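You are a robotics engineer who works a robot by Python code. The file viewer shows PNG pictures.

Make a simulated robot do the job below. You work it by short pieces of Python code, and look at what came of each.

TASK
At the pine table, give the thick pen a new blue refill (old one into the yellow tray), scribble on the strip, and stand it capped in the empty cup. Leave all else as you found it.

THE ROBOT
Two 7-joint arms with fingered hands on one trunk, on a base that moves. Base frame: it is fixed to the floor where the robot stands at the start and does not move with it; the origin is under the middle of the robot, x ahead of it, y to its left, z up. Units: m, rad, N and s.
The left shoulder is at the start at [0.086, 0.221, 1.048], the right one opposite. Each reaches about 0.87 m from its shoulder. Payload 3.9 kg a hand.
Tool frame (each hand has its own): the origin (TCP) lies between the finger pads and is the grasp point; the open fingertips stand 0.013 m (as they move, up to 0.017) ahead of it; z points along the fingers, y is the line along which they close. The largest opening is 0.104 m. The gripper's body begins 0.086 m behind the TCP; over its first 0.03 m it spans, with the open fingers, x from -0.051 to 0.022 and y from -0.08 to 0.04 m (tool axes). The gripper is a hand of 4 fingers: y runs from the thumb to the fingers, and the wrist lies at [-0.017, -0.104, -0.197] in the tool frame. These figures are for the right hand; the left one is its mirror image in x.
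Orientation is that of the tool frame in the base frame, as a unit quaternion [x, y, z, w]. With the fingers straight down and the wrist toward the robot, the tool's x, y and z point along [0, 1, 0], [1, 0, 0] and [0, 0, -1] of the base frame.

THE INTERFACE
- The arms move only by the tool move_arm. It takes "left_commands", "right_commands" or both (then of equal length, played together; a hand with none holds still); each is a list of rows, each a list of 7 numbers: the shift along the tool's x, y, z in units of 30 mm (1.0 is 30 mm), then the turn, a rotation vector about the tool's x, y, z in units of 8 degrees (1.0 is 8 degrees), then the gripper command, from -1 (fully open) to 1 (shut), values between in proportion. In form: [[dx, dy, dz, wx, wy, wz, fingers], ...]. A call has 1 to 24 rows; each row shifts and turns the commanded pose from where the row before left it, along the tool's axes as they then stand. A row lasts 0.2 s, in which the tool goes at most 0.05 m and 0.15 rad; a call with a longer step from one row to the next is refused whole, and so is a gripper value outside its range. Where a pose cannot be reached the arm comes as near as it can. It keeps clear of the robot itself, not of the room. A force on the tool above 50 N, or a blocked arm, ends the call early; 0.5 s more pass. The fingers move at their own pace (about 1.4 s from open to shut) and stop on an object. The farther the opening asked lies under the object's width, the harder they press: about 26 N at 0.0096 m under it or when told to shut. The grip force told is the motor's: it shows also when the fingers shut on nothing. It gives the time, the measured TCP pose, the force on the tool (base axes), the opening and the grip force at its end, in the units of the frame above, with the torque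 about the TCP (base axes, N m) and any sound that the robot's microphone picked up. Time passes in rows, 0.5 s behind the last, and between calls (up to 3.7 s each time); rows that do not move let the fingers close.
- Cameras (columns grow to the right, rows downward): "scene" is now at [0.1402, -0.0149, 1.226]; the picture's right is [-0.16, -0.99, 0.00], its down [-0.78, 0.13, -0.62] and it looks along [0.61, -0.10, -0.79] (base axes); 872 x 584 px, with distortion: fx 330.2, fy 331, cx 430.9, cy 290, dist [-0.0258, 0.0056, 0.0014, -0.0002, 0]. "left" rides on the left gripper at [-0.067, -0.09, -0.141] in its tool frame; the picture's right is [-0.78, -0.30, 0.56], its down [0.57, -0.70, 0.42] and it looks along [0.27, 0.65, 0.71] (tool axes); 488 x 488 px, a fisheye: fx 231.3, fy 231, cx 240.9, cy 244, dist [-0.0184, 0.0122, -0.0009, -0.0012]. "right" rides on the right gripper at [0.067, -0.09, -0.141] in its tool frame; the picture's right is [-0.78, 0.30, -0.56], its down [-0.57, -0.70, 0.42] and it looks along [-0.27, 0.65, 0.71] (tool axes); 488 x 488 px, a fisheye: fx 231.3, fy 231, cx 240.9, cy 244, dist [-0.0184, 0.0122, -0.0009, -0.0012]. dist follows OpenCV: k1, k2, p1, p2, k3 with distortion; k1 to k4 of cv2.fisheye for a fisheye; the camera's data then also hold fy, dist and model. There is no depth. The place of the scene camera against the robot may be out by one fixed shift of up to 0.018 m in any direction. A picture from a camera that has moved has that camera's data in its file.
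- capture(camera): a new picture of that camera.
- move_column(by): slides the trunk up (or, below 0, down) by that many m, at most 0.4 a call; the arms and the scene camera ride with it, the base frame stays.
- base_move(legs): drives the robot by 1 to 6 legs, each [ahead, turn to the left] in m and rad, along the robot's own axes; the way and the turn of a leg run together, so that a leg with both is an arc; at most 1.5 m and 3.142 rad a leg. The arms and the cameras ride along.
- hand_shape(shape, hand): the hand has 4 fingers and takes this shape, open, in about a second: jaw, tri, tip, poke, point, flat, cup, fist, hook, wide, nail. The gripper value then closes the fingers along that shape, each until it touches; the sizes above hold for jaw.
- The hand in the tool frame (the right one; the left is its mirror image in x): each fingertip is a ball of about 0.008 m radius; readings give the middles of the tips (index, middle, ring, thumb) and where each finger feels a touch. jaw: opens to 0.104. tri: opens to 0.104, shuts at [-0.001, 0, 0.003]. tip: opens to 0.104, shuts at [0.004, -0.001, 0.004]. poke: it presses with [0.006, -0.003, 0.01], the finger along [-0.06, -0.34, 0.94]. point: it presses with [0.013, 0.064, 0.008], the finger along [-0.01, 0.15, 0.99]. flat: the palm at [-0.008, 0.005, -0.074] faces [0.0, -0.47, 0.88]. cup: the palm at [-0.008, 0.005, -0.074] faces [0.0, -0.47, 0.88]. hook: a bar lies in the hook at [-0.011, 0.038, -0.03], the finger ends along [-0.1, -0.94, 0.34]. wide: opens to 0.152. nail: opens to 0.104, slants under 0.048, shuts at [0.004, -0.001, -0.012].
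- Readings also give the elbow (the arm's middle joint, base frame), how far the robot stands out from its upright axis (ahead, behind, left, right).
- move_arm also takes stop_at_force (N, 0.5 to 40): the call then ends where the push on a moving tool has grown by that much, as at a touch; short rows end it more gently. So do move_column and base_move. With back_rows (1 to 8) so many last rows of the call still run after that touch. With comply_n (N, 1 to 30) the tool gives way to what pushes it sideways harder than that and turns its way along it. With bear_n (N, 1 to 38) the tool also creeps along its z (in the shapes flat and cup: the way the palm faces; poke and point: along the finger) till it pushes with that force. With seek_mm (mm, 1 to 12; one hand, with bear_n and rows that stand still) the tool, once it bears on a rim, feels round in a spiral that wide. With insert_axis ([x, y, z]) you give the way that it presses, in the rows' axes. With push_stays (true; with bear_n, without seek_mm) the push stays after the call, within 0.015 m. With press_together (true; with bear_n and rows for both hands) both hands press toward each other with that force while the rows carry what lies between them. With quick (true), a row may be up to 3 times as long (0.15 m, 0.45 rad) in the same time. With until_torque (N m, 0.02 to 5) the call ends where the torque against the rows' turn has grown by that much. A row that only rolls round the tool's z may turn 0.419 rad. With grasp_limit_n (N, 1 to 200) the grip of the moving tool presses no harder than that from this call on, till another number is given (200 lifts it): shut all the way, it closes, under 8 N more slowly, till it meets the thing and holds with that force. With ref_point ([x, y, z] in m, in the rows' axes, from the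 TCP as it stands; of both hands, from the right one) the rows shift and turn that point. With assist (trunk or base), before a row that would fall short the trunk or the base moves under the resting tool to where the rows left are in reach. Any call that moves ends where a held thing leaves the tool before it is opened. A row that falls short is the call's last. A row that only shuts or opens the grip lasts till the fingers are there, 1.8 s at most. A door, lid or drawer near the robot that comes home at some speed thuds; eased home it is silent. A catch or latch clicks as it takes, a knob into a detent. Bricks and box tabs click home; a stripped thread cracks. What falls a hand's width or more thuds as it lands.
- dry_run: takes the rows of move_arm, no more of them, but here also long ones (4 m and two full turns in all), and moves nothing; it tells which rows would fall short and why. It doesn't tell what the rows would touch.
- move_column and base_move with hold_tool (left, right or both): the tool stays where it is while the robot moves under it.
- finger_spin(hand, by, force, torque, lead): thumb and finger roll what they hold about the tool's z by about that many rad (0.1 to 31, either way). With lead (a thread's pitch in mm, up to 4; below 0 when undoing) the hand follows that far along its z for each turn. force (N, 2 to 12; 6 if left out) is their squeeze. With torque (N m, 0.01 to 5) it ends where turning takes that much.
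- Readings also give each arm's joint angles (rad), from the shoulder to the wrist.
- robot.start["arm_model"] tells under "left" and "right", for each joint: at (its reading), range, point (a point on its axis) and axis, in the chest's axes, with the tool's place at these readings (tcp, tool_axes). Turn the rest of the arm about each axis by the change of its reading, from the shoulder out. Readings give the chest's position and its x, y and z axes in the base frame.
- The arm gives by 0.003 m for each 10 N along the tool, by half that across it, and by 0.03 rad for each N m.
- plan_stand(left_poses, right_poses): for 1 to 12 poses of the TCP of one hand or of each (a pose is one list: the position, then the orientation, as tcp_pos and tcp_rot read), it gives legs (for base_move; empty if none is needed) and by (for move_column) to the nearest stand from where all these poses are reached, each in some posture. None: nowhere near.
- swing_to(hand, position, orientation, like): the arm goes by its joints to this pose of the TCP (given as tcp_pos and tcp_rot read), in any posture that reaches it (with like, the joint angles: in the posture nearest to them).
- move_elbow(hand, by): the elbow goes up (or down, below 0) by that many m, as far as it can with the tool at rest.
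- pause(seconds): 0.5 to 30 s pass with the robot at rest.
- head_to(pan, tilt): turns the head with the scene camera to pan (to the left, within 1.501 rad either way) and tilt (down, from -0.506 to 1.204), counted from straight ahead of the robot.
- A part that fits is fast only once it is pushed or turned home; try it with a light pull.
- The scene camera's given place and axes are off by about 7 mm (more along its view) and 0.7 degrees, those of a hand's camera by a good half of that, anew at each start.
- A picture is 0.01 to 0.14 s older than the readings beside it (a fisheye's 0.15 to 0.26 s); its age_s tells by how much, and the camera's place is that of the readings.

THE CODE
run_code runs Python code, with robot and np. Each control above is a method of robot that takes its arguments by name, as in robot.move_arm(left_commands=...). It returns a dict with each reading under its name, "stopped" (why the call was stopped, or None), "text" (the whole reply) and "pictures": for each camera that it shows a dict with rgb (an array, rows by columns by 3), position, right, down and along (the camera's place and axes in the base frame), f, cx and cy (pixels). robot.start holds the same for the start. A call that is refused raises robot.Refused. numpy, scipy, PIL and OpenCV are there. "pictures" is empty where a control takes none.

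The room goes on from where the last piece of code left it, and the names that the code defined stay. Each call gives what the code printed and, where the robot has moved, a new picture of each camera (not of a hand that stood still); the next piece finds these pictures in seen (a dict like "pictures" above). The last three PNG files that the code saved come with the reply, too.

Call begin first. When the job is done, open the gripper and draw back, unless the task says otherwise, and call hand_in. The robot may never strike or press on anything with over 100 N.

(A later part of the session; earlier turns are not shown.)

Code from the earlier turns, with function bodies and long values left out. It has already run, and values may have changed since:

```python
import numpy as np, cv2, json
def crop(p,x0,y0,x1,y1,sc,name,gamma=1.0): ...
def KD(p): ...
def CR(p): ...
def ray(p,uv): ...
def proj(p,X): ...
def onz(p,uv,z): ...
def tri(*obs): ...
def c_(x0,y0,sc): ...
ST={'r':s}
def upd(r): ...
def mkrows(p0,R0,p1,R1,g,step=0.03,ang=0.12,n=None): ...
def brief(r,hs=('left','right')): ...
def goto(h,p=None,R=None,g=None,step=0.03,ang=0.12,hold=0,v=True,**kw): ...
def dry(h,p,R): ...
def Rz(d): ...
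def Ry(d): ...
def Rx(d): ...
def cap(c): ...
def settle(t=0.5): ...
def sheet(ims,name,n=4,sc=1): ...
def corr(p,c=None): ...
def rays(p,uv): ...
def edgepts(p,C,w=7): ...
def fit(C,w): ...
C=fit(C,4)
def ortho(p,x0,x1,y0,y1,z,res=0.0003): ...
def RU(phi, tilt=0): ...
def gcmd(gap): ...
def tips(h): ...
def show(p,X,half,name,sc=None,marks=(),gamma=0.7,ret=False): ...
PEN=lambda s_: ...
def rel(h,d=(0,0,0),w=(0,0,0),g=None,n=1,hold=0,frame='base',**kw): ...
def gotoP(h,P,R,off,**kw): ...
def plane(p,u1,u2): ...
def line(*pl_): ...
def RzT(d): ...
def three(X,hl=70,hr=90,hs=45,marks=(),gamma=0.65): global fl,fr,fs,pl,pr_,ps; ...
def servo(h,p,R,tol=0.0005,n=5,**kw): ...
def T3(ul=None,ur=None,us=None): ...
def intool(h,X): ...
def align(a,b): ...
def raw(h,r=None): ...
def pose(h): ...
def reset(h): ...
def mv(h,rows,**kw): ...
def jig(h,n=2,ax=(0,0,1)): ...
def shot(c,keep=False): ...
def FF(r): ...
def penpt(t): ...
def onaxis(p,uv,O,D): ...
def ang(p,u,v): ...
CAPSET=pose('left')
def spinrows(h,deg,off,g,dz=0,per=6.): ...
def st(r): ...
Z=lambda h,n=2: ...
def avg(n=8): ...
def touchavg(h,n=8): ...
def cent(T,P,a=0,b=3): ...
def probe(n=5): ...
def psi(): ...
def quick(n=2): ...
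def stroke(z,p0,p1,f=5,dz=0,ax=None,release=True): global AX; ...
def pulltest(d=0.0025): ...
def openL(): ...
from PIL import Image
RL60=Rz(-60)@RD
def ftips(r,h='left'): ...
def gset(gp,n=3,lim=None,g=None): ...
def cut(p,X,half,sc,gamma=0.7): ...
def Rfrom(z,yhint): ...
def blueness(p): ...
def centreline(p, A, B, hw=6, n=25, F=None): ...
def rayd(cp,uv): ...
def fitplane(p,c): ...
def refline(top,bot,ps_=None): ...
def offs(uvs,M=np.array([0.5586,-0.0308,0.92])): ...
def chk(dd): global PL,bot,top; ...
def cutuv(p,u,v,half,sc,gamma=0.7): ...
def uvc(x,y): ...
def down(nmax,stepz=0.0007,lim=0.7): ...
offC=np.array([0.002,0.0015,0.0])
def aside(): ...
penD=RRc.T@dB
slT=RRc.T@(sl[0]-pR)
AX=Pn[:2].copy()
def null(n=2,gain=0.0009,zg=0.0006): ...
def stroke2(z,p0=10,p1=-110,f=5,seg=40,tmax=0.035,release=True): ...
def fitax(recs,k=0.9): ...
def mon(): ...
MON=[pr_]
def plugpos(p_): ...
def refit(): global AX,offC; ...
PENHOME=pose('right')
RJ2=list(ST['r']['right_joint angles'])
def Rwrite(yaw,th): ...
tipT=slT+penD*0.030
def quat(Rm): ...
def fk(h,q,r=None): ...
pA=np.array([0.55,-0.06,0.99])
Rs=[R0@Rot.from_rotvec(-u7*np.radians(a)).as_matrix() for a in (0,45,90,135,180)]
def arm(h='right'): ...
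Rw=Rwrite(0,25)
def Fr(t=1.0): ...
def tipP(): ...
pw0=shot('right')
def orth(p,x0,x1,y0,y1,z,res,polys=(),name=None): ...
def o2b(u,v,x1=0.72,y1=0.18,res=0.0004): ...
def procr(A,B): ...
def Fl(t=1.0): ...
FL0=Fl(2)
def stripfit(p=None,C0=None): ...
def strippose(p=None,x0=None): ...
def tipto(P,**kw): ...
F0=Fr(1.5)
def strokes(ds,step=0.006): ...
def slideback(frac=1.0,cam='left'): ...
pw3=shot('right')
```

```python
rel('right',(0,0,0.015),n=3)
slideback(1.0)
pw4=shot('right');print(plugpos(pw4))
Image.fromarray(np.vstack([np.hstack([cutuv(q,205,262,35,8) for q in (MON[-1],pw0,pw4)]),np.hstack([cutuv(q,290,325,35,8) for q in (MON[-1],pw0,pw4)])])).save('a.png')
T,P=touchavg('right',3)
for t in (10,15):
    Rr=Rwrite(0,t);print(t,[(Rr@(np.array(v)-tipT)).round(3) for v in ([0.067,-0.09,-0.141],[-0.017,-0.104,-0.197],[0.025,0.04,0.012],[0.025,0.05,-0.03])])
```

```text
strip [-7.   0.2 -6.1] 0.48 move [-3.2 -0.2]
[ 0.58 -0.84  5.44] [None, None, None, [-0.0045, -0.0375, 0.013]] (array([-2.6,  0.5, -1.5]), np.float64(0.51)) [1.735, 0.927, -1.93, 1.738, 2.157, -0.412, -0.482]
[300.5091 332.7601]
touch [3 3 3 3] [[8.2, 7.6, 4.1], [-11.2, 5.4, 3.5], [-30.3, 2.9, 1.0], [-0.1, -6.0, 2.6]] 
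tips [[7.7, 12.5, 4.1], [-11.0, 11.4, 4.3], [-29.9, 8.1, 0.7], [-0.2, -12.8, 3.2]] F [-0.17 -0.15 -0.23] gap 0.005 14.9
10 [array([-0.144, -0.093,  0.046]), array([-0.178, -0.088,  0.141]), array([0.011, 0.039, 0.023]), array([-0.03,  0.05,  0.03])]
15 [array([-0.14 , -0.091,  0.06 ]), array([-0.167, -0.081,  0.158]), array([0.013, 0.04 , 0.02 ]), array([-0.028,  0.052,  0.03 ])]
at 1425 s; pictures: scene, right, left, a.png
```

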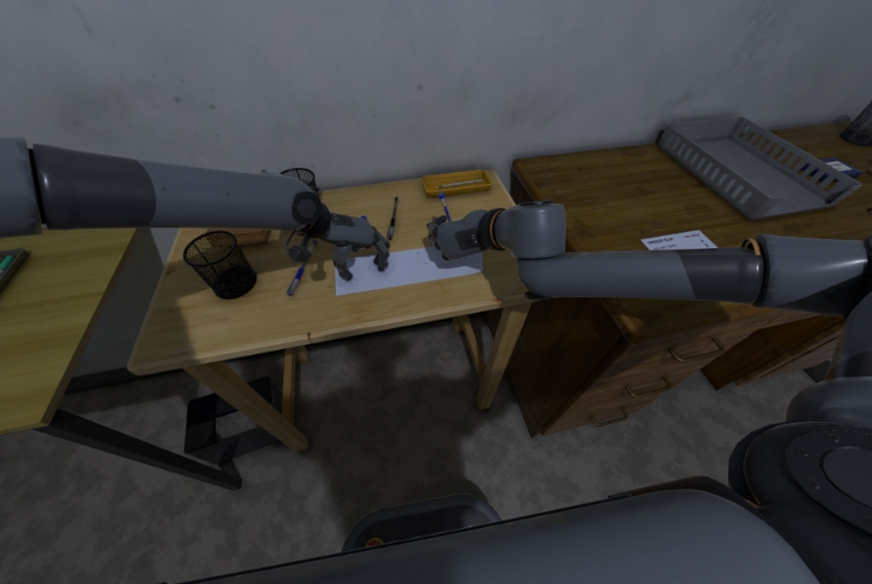

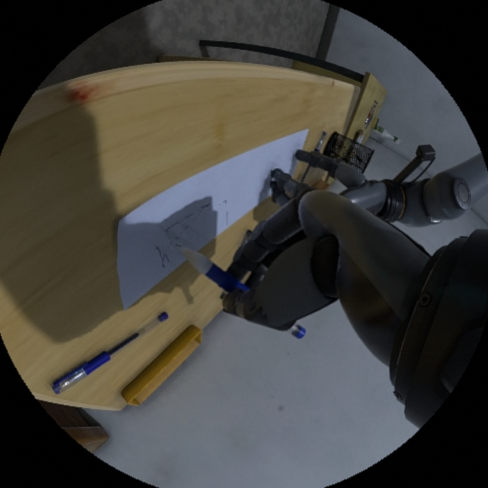

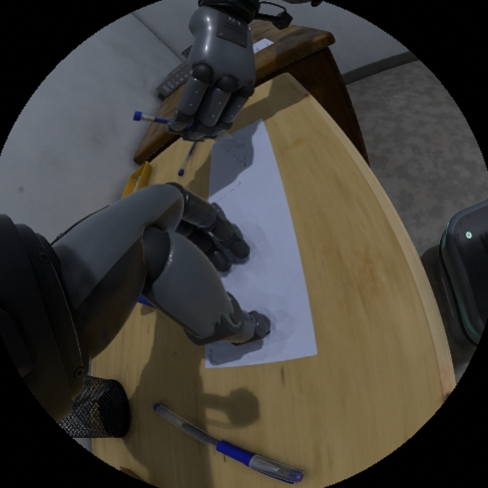

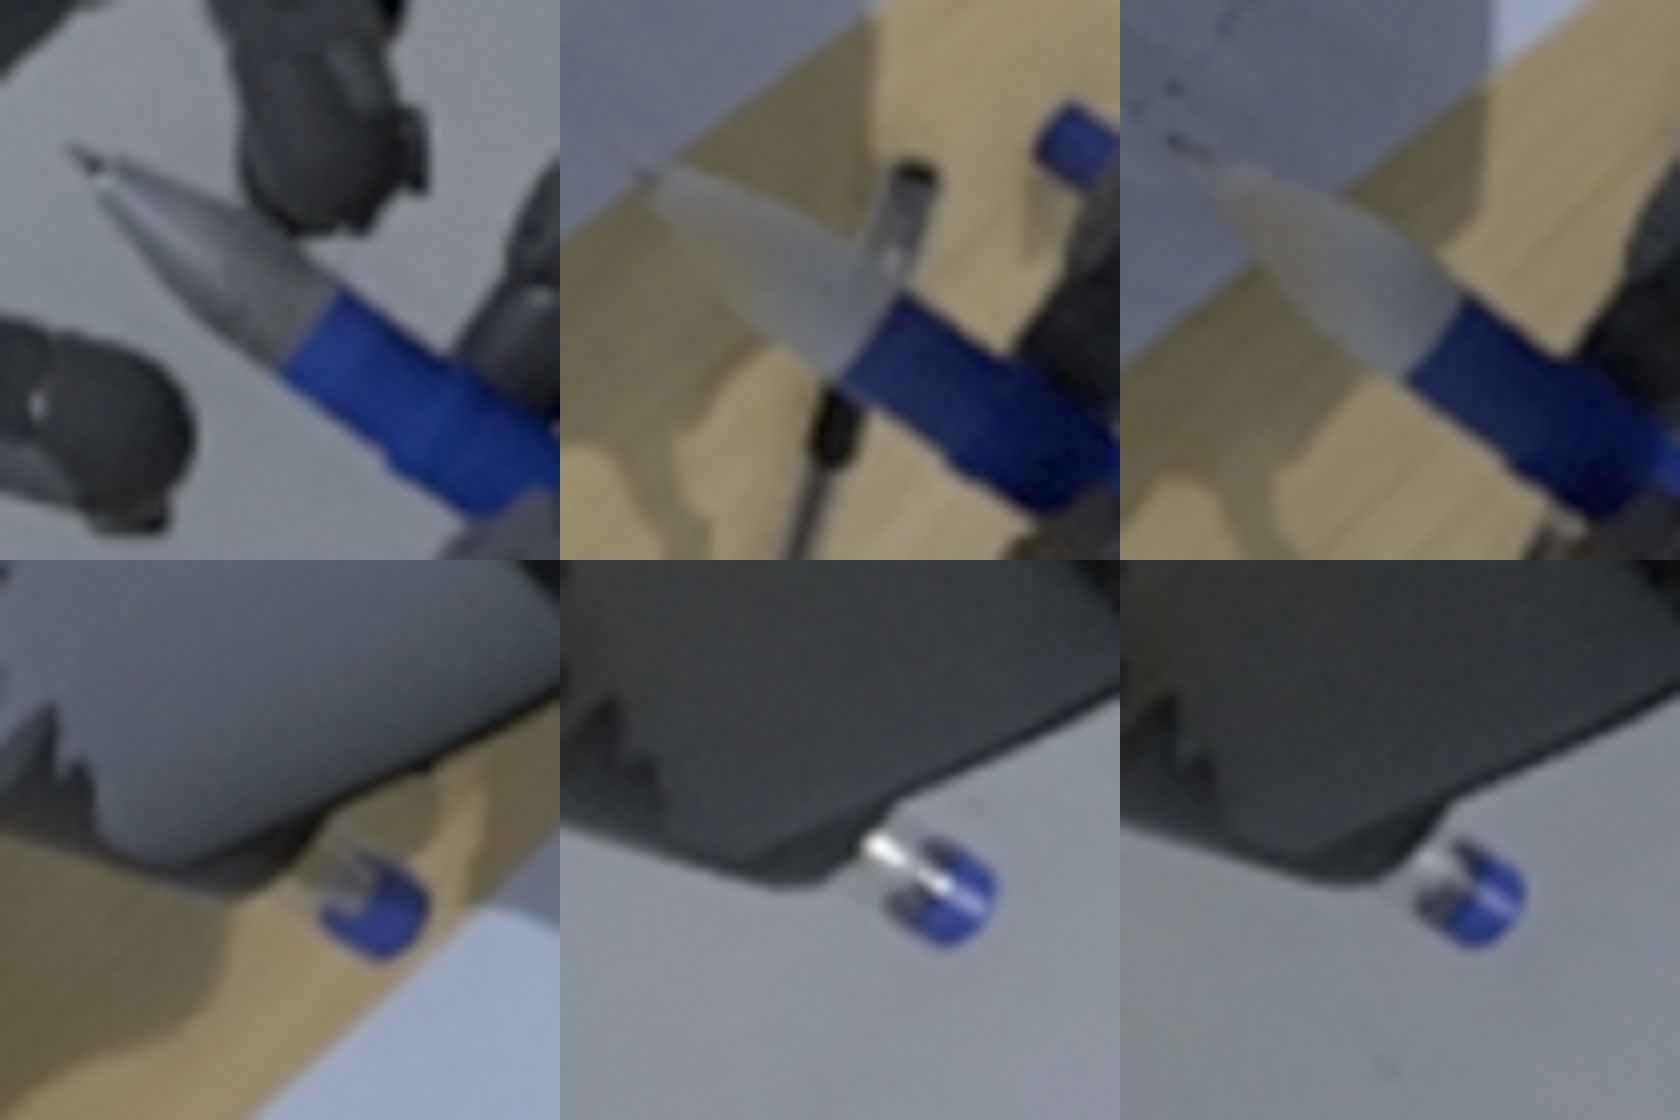

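```python
Rw=Rwrite(0,12)
tipto((0.585,-0.135,0.762),ang=0.06)
arm()
F0=Fr(1.5)
tipto((0.585,-0.135,0.7485),step=0.004)
for k in range(10):
    rel('right',(0,0,-0.0006),n=1)
    F=Fr(0.7)-F0;print(tipP().round(4),F.round(2))
    if F[2]>0.6:break
print(strippose(shot('left')))
strokes([(0.001,0.04),(0.004,-0.04),(0.001,0.04),(0.004,-0.04)],step=0.01)
pw3=shot('right');print(plugpos(pw3))
Image.fromarray(cutuv(pw3,185,225,75,6)).save('a.png')
```

```text
joints [0.508, 1.251, -1.025, 2.105, -0.284, -0.318, -0.138] elbow [ 0.19 -0.48  0.97] wrist [ 0.41 -0.22  0.91]
[ 0.5849 -0.1351  0.7477] [-0.37  0.29  0.33]
[ 0.5852 -0.135   0.747 ] [-0.4   0.44  0.03]
[ 0.5852 -0.1351  0.7463] [-0.18  0.58 -0.05]
[ 0.5852 -0.1352  0.7458] [-0.17  0.57  0.15]
[ 0.585  -0.1352  0.7452] [-0.15  0.63  0.25]
[ 0.5848 -0.1352  0.7447] [0.04 0.93 1.22]
(array([-0.6, -0.1, -1.4]), np.float64(0.47))
[ 0.5952 -0.1358  0.7446] [-0.02  0.64  0.67] None L [0.1 0.6 6.2] (array([-3.3, -0. , -2.4]), np.float64(0.46))
[298.9704 333.6331]
at 1442 s; pictures: scene, right, a.png
```

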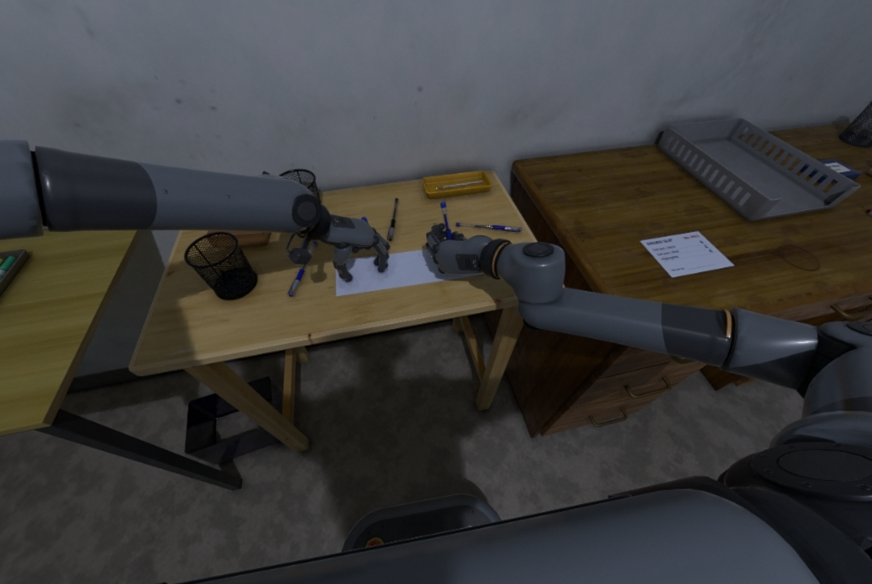

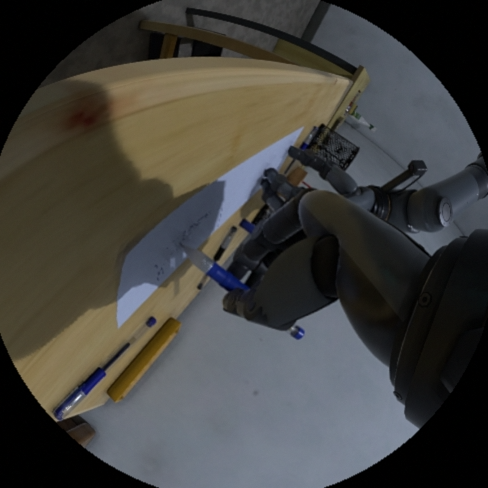

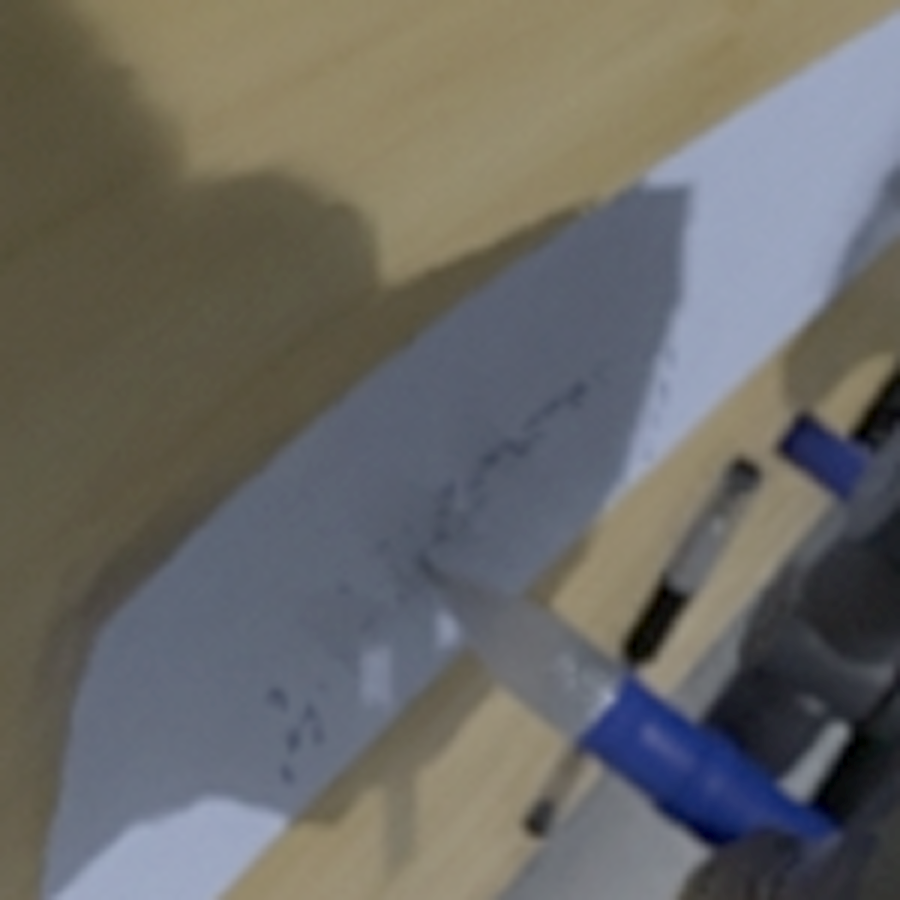

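```python
rel('right',(0,0,0.015),n=3)
rel('right',(-0.02,-0.06,0.14),n=8)
slideback(1.0)
rel('left',(0,0,0.006),n=3);rel('left',(0,0,0.02),n=2,hold=1)
print(strippose(),strippose(shot('left')))
goto('left',(0.64,-0.03,0.86),RL60) if False else None
pw5=shot('right');print(plugpos(pw5));T,P=touchavg('right',3)
orth(shot('scene'),0.47,0.72,-0.28,0.18,0.745,0.0004,[C],'a.png');orth(pw5,0.47,0.72,-0.28,0.18,0.745,0.0004,[C],'b.png');
```

```text
strip [-1.6  1.9 -3.1] 0.53 move [-3.5 -2.2]
[0.56 1.06 5.35] [[-0.0139, 0.0347, 0.0123], None, None, [-0.0037, -0.0397, 0.0129]] (array([-4.4, -0.3, -1.9]), np.float64(0.52)) [1.791, 0.908, -2.014, 1.775, 2.121, -0.33, -0.368]
(array([-3.3,  0.2, -2. ]), np.float64(0.54)) (array([-2.1,  0.3, -1.3]), np.float64(0.43))
[298.8767 334.4007]
touch [3 3 3 3] [[8.2, 7.8, 4.0], [-11.0, 6.0, 4.1], [-30.0, 2.8, 2.1], [-0.1, -6.1, 2.8]] 
tips [[8.0, 12.7, 4.1], [-10.7, 12.1, 4.3], [-29.9, 8.1, 0.7], [0.0, -11.5, 2.9]] F [ 0.3   0.03 -0.17] gap 0.0057 14.9
at 1451 s; pictures: scene, right, left, a.png, b.png
```

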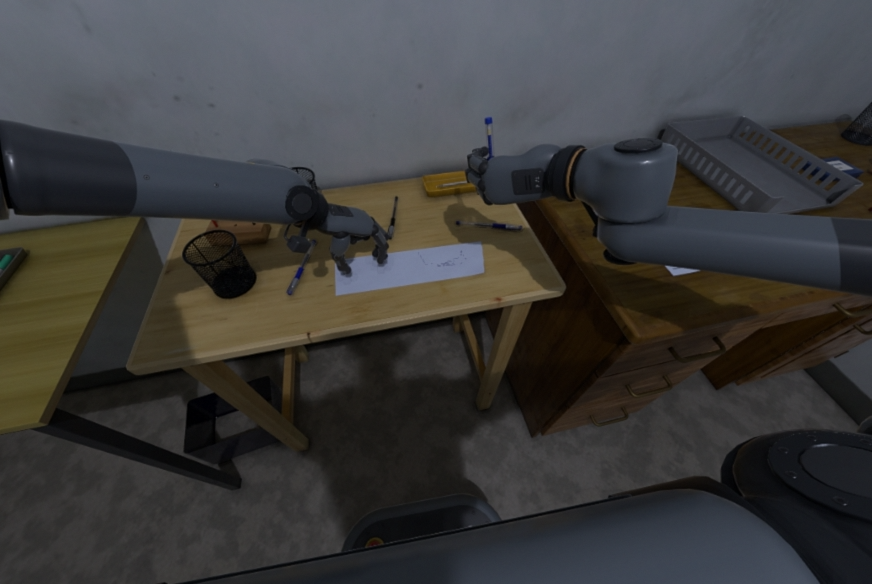

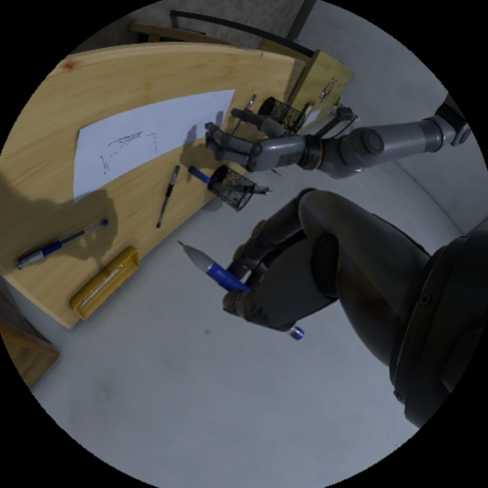

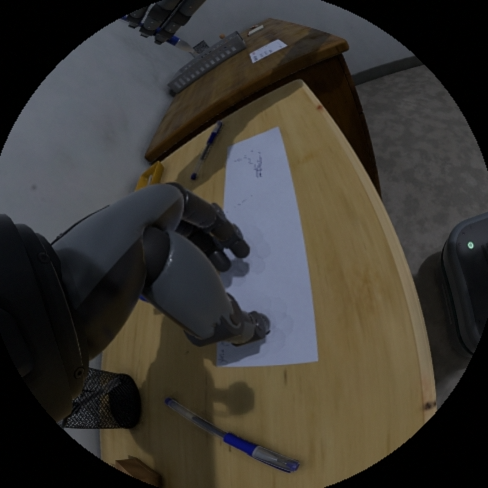

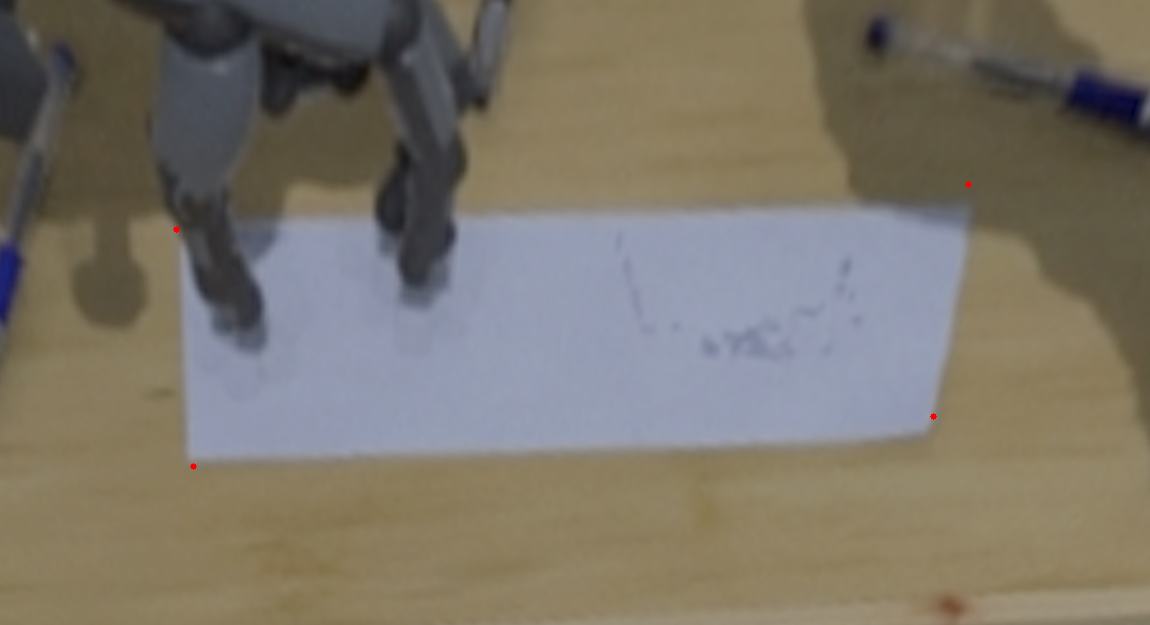

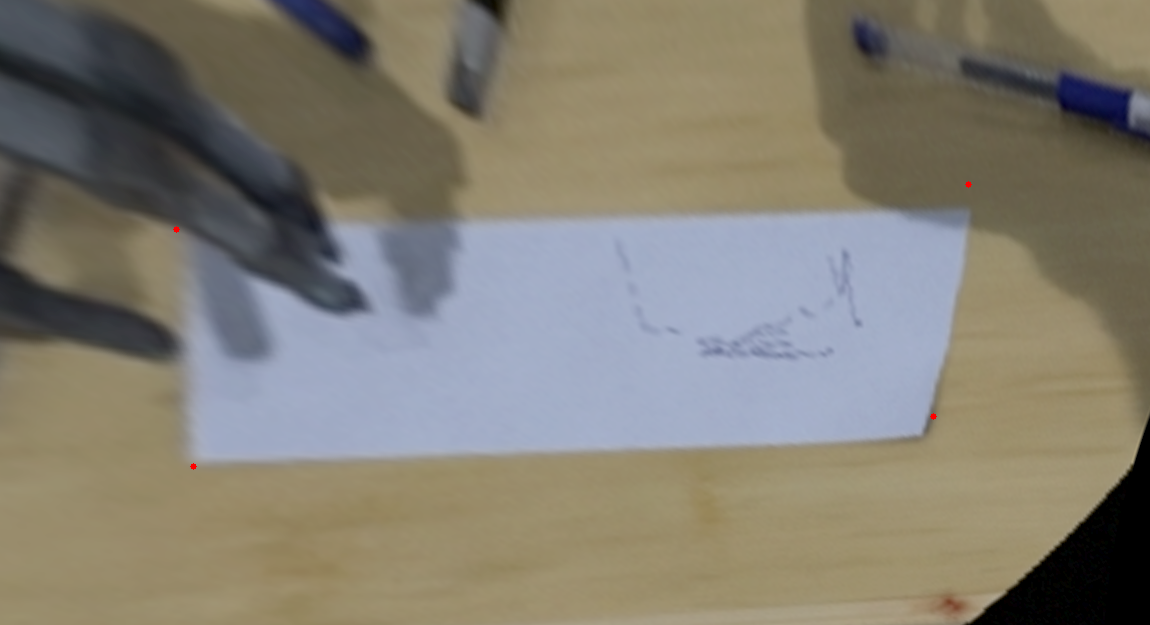

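```python
rel('left',(0,0,0.14),n=6)
goto('left',(0.52,0.24,0.99),RL60,g=gcmd(0.032));arm('left')
p_,R_=pose('right')
goto('right',(0.57,-0.12,0.99),R_)
goto('right',pA,Rs[-1],ang=0.08);arm()
for Rr in Rs[-2::-1]:
    goto('right',pA,Rr,ang=0.08,v=False);arm()
    if ST['r']['stopped']:break
brief(ST['r'],('right',));print(plugpos(shot('right')),PENHOME,RJ2)
```

```text
left p [0.5189 0.24   0.9887] q [0.966, 0.26, 0.001, -0.002] F [-0.5, -0.4, -0.1] T [-0.01, 0.0, -0.01] gap 0.0303 gf 0.1
  > right_touch: [[0.0083, 0.0077, 0.0043], [-0.0106, 0.0058, 0.0041], [-0.0299, 0.0041, 0.001], [0.0, -0.0063, 0.0033]]
  > left joints allow a turn about the tool's z of: [2.618, -3.491]
   err mm [-0.7741  0.     -0.9148] deg 0.2
  joints [2.117, 1.709, -1.848, 2.018, 2.286, -1.005, -0.483] elbow [0.16 0.47 1.18] wrist [0.48 0.34 1.19]
right p [ 0.5704 -0.1182  0.9903] q [-0.084, 0.789, -0.082, 0.603] F [0.2, 0.1, -0.4] T [0.01, -0.04, 0.01] gap 0.006 gf 14.8
  > right_touch: [[0.008, 0.0089, 0.0042], [-0.0107, 0.0058, 0.0042], [-0.0297, 0.0033, 0.0013], [-0.0001, -0.0061, 0.0032]]
  > right joints allow a turn about the tool's z of: [2.269, -3.84]
   err mm [0.181  0.8143 0.1357] deg 0.1
right p [ 0.5502 -0.0585  0.9909] q [0.126, 0.647, -0.101, 0.745] F [0.2, 0.2, 0.4] T [0.03, 0.03, 0.0] gap 0.0053 gf 15.1
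  > right_touch: [[0.0079, 0.007, 0.0046], [-0.0108, 0.0054, 0.0042], [-0.0296, 0.003, 0.0017], [-0.0005, -0.0055, 0.0024]]
  > right joints allow a turn about the tool's z of: [3.316, -2.967]
   err mm [0.1183 0.8874 0.5324] deg 0.21
  joints [0.754, 1.011, -1.148, 2.309, -0.684, -1.087, 0.08] elbow [ 0.26 -0.43  0.94] wrist [ 0.33 -0.09  0.98]
  joints [0.531, 0.944, -0.885, 2.344, -0.627, -0.955, 0.656] elbow [ 0.22 -0.43  0.9 ] wrist [ 0.33 -0.12  1.  ]
  joints [0.284, 0.747, -0.639, 2.34, -0.567, -0.778, 1.155] elbow [ 0.18 -0.4   0.83] wrist [ 0.34 -0.15  0.99]
  joints [0.086, 0.449, -0.492, 2.313, -0.449, -0.599, 1.541] elbow [ 0.13 -0.33  0.78] wrist [ 0.35 -0.16  0.97]
  joints [-0.037, 0.213, -0.464, 2.285, -0.358, -0.499, 2.0] elbow [ 0.09 -0.27  0.75] wrist [ 0.36 -0.16  0.94]
right p [ 0.55   -0.06    0.9893] q [0.579, 0.35, 0.67, -0.306] F [0.0, -0.7, 0.1] T [0.0, 0.01, -0.02] gap 0.0061 gf 15.0
  > right_touch: [[0.008, 0.0073, 0.0045], [-0.0117, 0.005, 0.0029], [-0.0293, 0.0028, 0.0022], [-0.0012, -0.0061, 0.0034]]
  > right joints allow a turn about the tool's z of: [1.92, -5.934]
[297.0933 335.5151] (array([ 0.557 , -0.0317,  0.8829]), array([[-0.1465,  0.8147,  0.5611],
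       [-0.0082, -0.5682,  0.8229],
       [ 0.9892,  0.1159,  0.0899]])) [-0.202, 0.01, -0.463, 1.977, -0.661, -0.103, 2.112]
at 1467 s; pictures: scene, right, left
```

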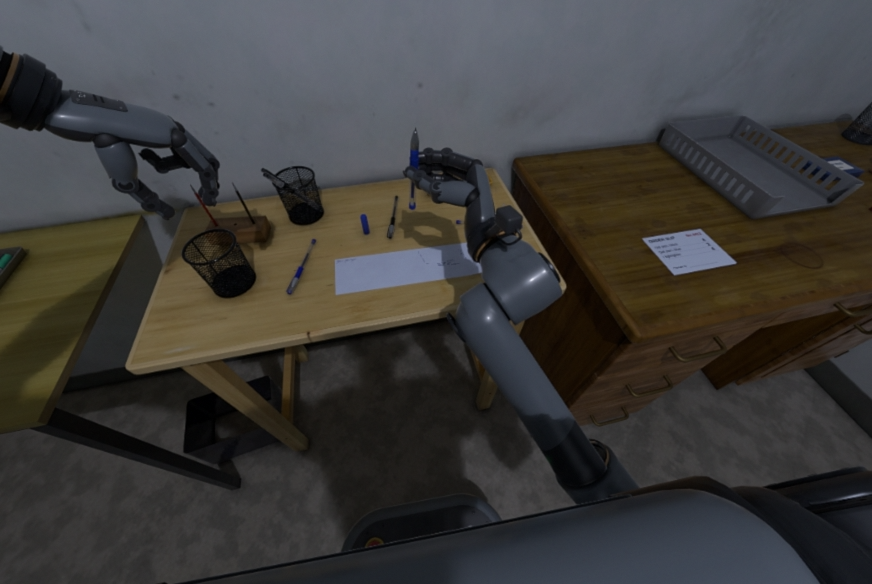

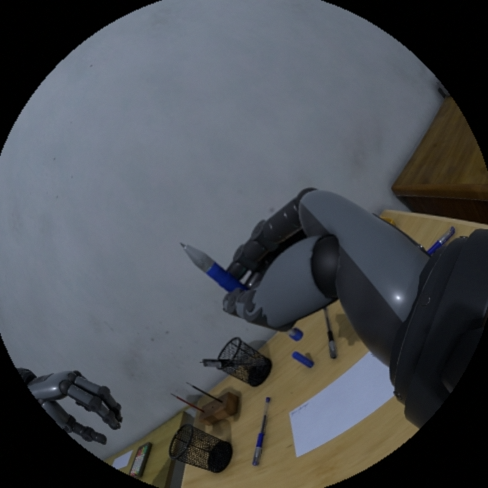

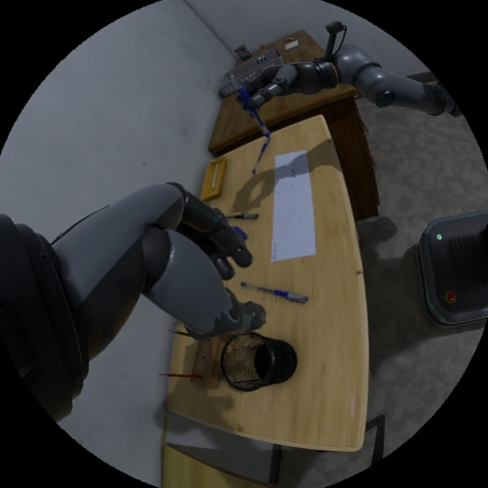

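```python
goto('right',PENHOME[0],PENHOME[1],step=0.015);arm()
pp=[plugpos(shot('right'))]
goto('left',(0.57,0.12,0.95),RL60,v=False);goto('left',(0.57,0.10,0.86),RL60,v=False)
pp.append(plugpos(shot('right')))
T,P=touchavg('right',6)
pp.append(plugpos(shot('right')));print(np.array(pp))
p_,R_=pose('right');X=p_+R_@(slT-0.04*penD)
three(X,110,110,50,marks=[p_+R_@tipT,p_+R_@slT,p_+R_@(slT-0.104*penD)])
```

```text
right p [ 0.5564 -0.0327  0.884 ] q [0.578, 0.35, 0.671, -0.305] F [-0.5, -0.3, 0.2] T [-0.02, 0.03, 0.01] gap 0.0061 gf 14.8
  > right_touch: [[0.0081, 0.0072, 0.0038], [-0.0108, 0.0053, 0.0029], [-0.0297, 0.0029, 0.0025], [-0.0002, -0.006, 0.0024]]
  > right joints allow a turn about the tool's z of: [2.269, -0.175]
   err mm [-0.3458 -0.5457  0.5841] deg 0.12
  joints [-0.208, -0.003, -0.469, 2.009, -0.555, -0.127, 1.984] elbow [ 0.04 -0.21  0.75] wrist [ 0.36 -0.14  0.84]
touch [6 6 6 6] [[8.1, 7.2, 4.1], [-11.1, 5.2, 3.2], [-30.1, 2.8, 1.8], [-0.8, -6.1, 2.8]] 
tips [[7.9, 12.2, 3.8], [-10.4, 10.6, 2.4], [-30.0, 8.2, 0.2], [-0.5, -11.9, 2.9]] F [ 0.05 -0.12 -0.32] gap 0.0061 14.5
[[297.0089 335.3947]
 [297.0481 335.395 ]
 [297.024  335.3556]]
at 1476 s; pictures: scene, right, left, a.png, b.png, c.png
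```

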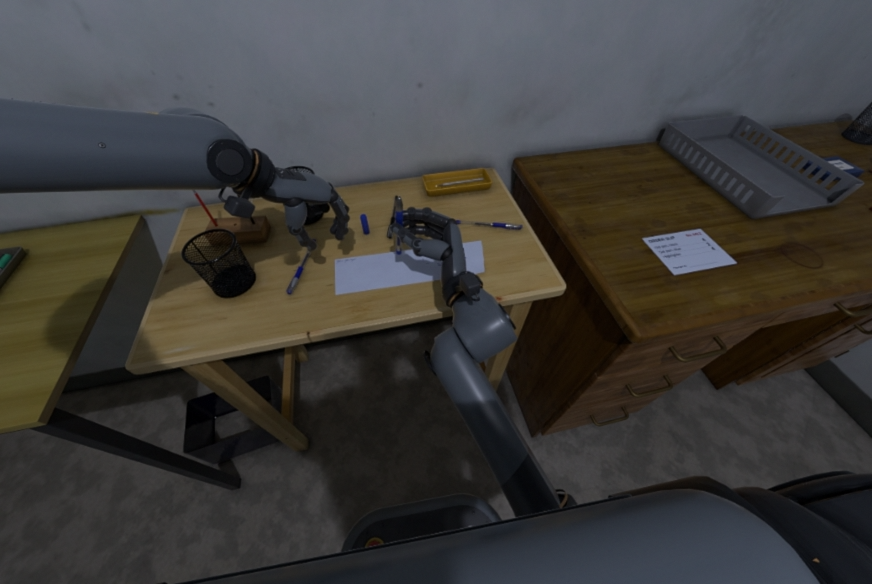

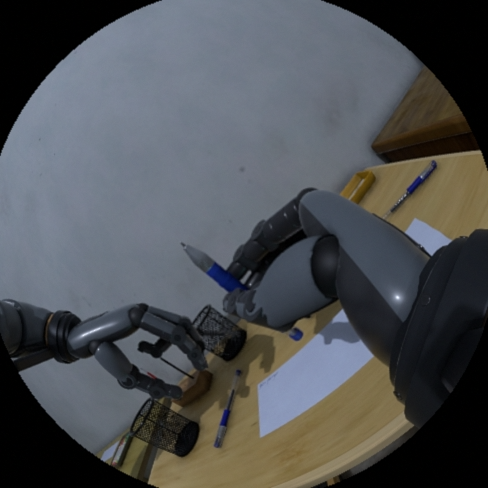

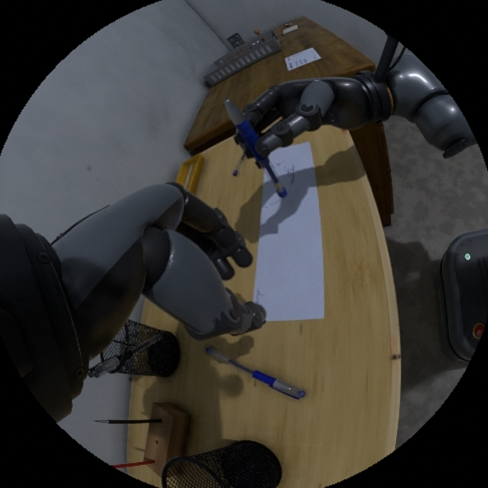

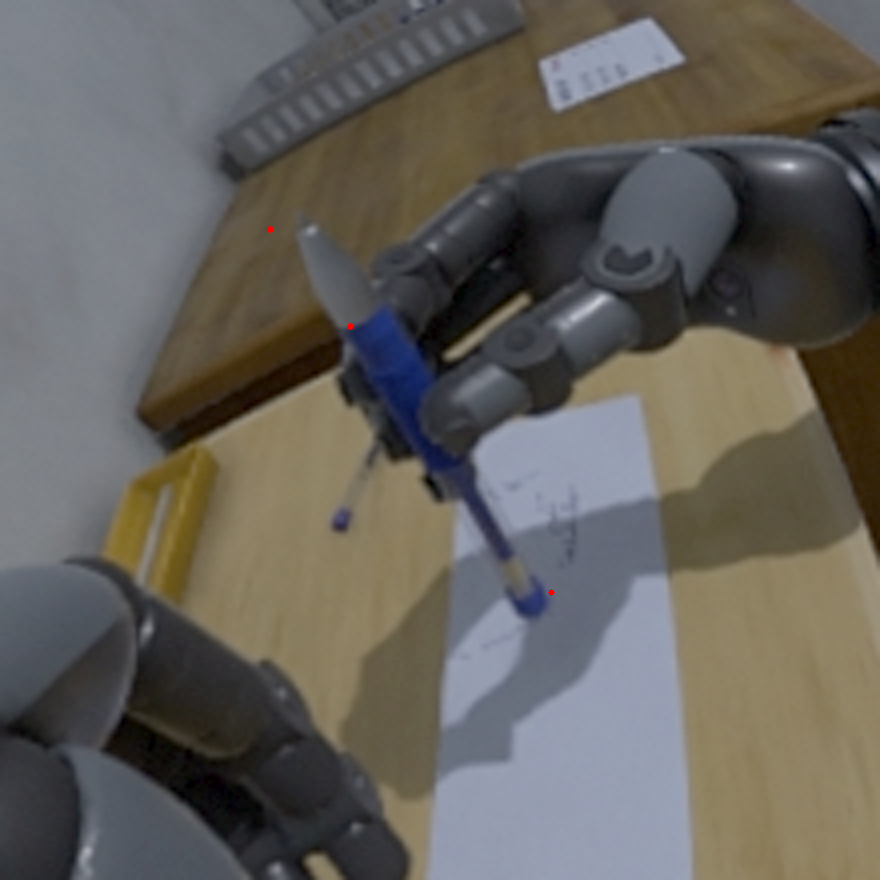

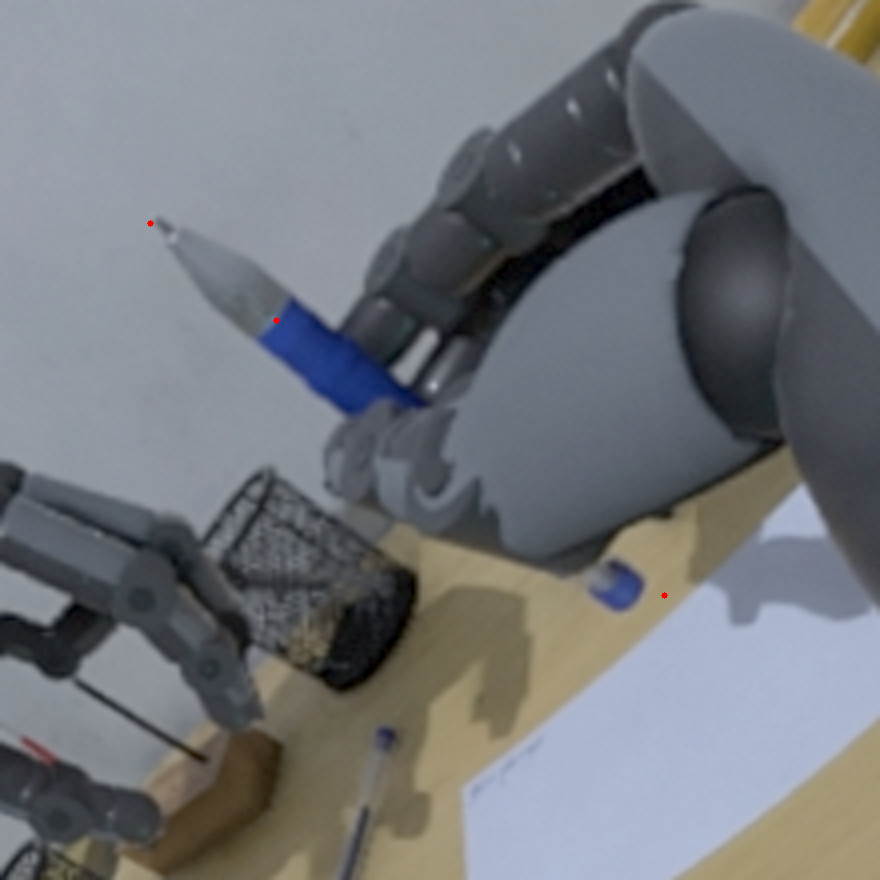

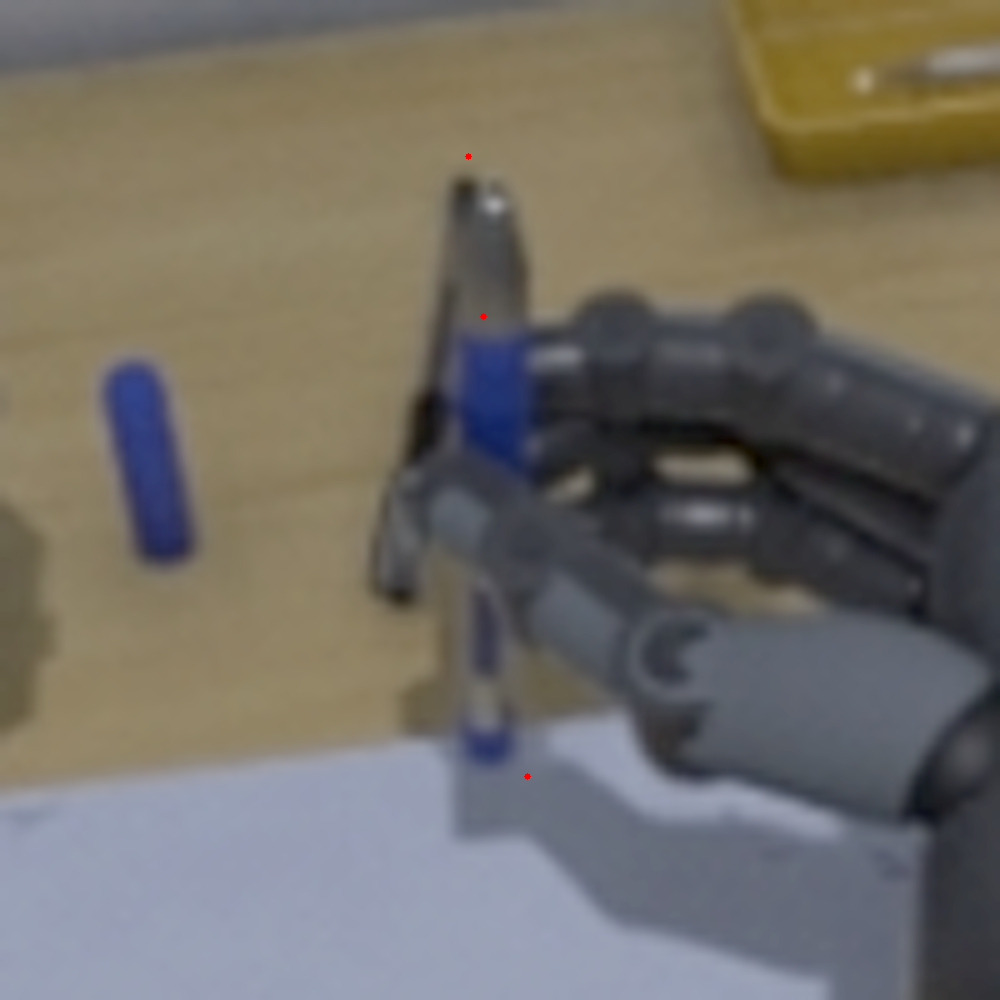

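```python
p_,R_=pose('right')
for nm,u in dict(tip=((303,216),(158,218),(494,185)),sl=((372,323),(277,320),(495,335)),plug=((530,600),(618,586),(487,745))).items():
    X,e=T3(*u);X2,e2=T3(u[0],u[1]);print(nm,X.round(4),e,(R_.T@(X-p_)).round(4),'| LR',X2.round(4),e2,(R_.T@(X2-p_)).round(4))
print(penD,slT,tipT,AX,offC,CAPSET)
```

```text
tip [ 0.5518 -0.0339  0.94  ] [0.7 0.6 0.4] [0.0566 0.0036 0.0009] | LR [ 0.5517 -0.0343  0.9398] [0.6 0.6] [0.0565 0.0037 0.0005]
sl [ 0.5538 -0.0316  0.9106] [1.3 1.2 0.1] [0.0273 0.0004 0.0013] | LR [ 0.5537 -0.0315  0.9106] [1.3 1.3] [0.0273 0.0003 0.0014]
plug [ 0.5612 -0.024   0.8143] [0.4 1.3 0.9] [-0.0692 -0.0091  0.0032] | LR [ 0.5615 -0.024   0.8146] [0.8 0.8] [-0.0689 -0.0088  0.0035]
[0.989  0.1164 0.0908] [0.0276 0.003  0.0047] [0.0573 0.0065 0.0074] [ 0.5594 -0.0287] [0.0035 0.0019 0.    ] (array([0.6991, 0.0382, 0.7735]), array([[ 0.8637,  0.5041,  0.001 ],
       [ 0.5041, -0.8637, -0.0039],
       [-0.001 ,  0.0039, -1.    ]]))
at 1476 s; pictures: none, as the robot has not moved
```

```python
penD=np.array([0.1258,0.0127,-0.0023]);penD/=np.linalg.norm(penD)
slT=np.array([0.0273,0.0006,0.0014]);tipT=np.array([0.0566,0.0036,0.0009])
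p_,R_=pose('right');Rn=align(R_@penD,np.array([0,0,1.]))@R_
gotoP('right',(0.555,-0.031,0.911),Rn,slT,ang=0.04);arm()
goto('left',(0.60,0.065,0.85),RL60,v=False)
p_,R_=pose('right');X=p_+R_@(slT-0.015*penD)
three(X,45,40,25,marks=[p_+R_@tipT,p_+R_@slT,X])
```

```text
right p [ 0.5554 -0.0344  0.8839] q [0.611, 0.363, 0.638, -0.296] F [-0.1, 0.4, 0.4] T [-0.02, -0.01, 0.0] gap 0.0067 gf 15.0
  > right_touch: [[0.0076, 0.0072, 0.0036], [-0.0106, 0.0053, 0.0023], [-0.0301, 0.004, 0.0019], [-0.0001, -0.0064, 0.0028]]
  > right joints allow a turn about the tool's z of: [1.745, -5.585]
   err mm [-0.1134 -0.2352  0.0347] deg 0.17
  joints [-0.155, 0.131, -0.51, 2.07, -0.557, -0.3, 2.053] elbow [ 0.05 -0.25  0.75] wrist [ 0.36 -0.14  0.86]
at 1477 s; pictures: scene, right, left, a.png, b.png, c.png
```

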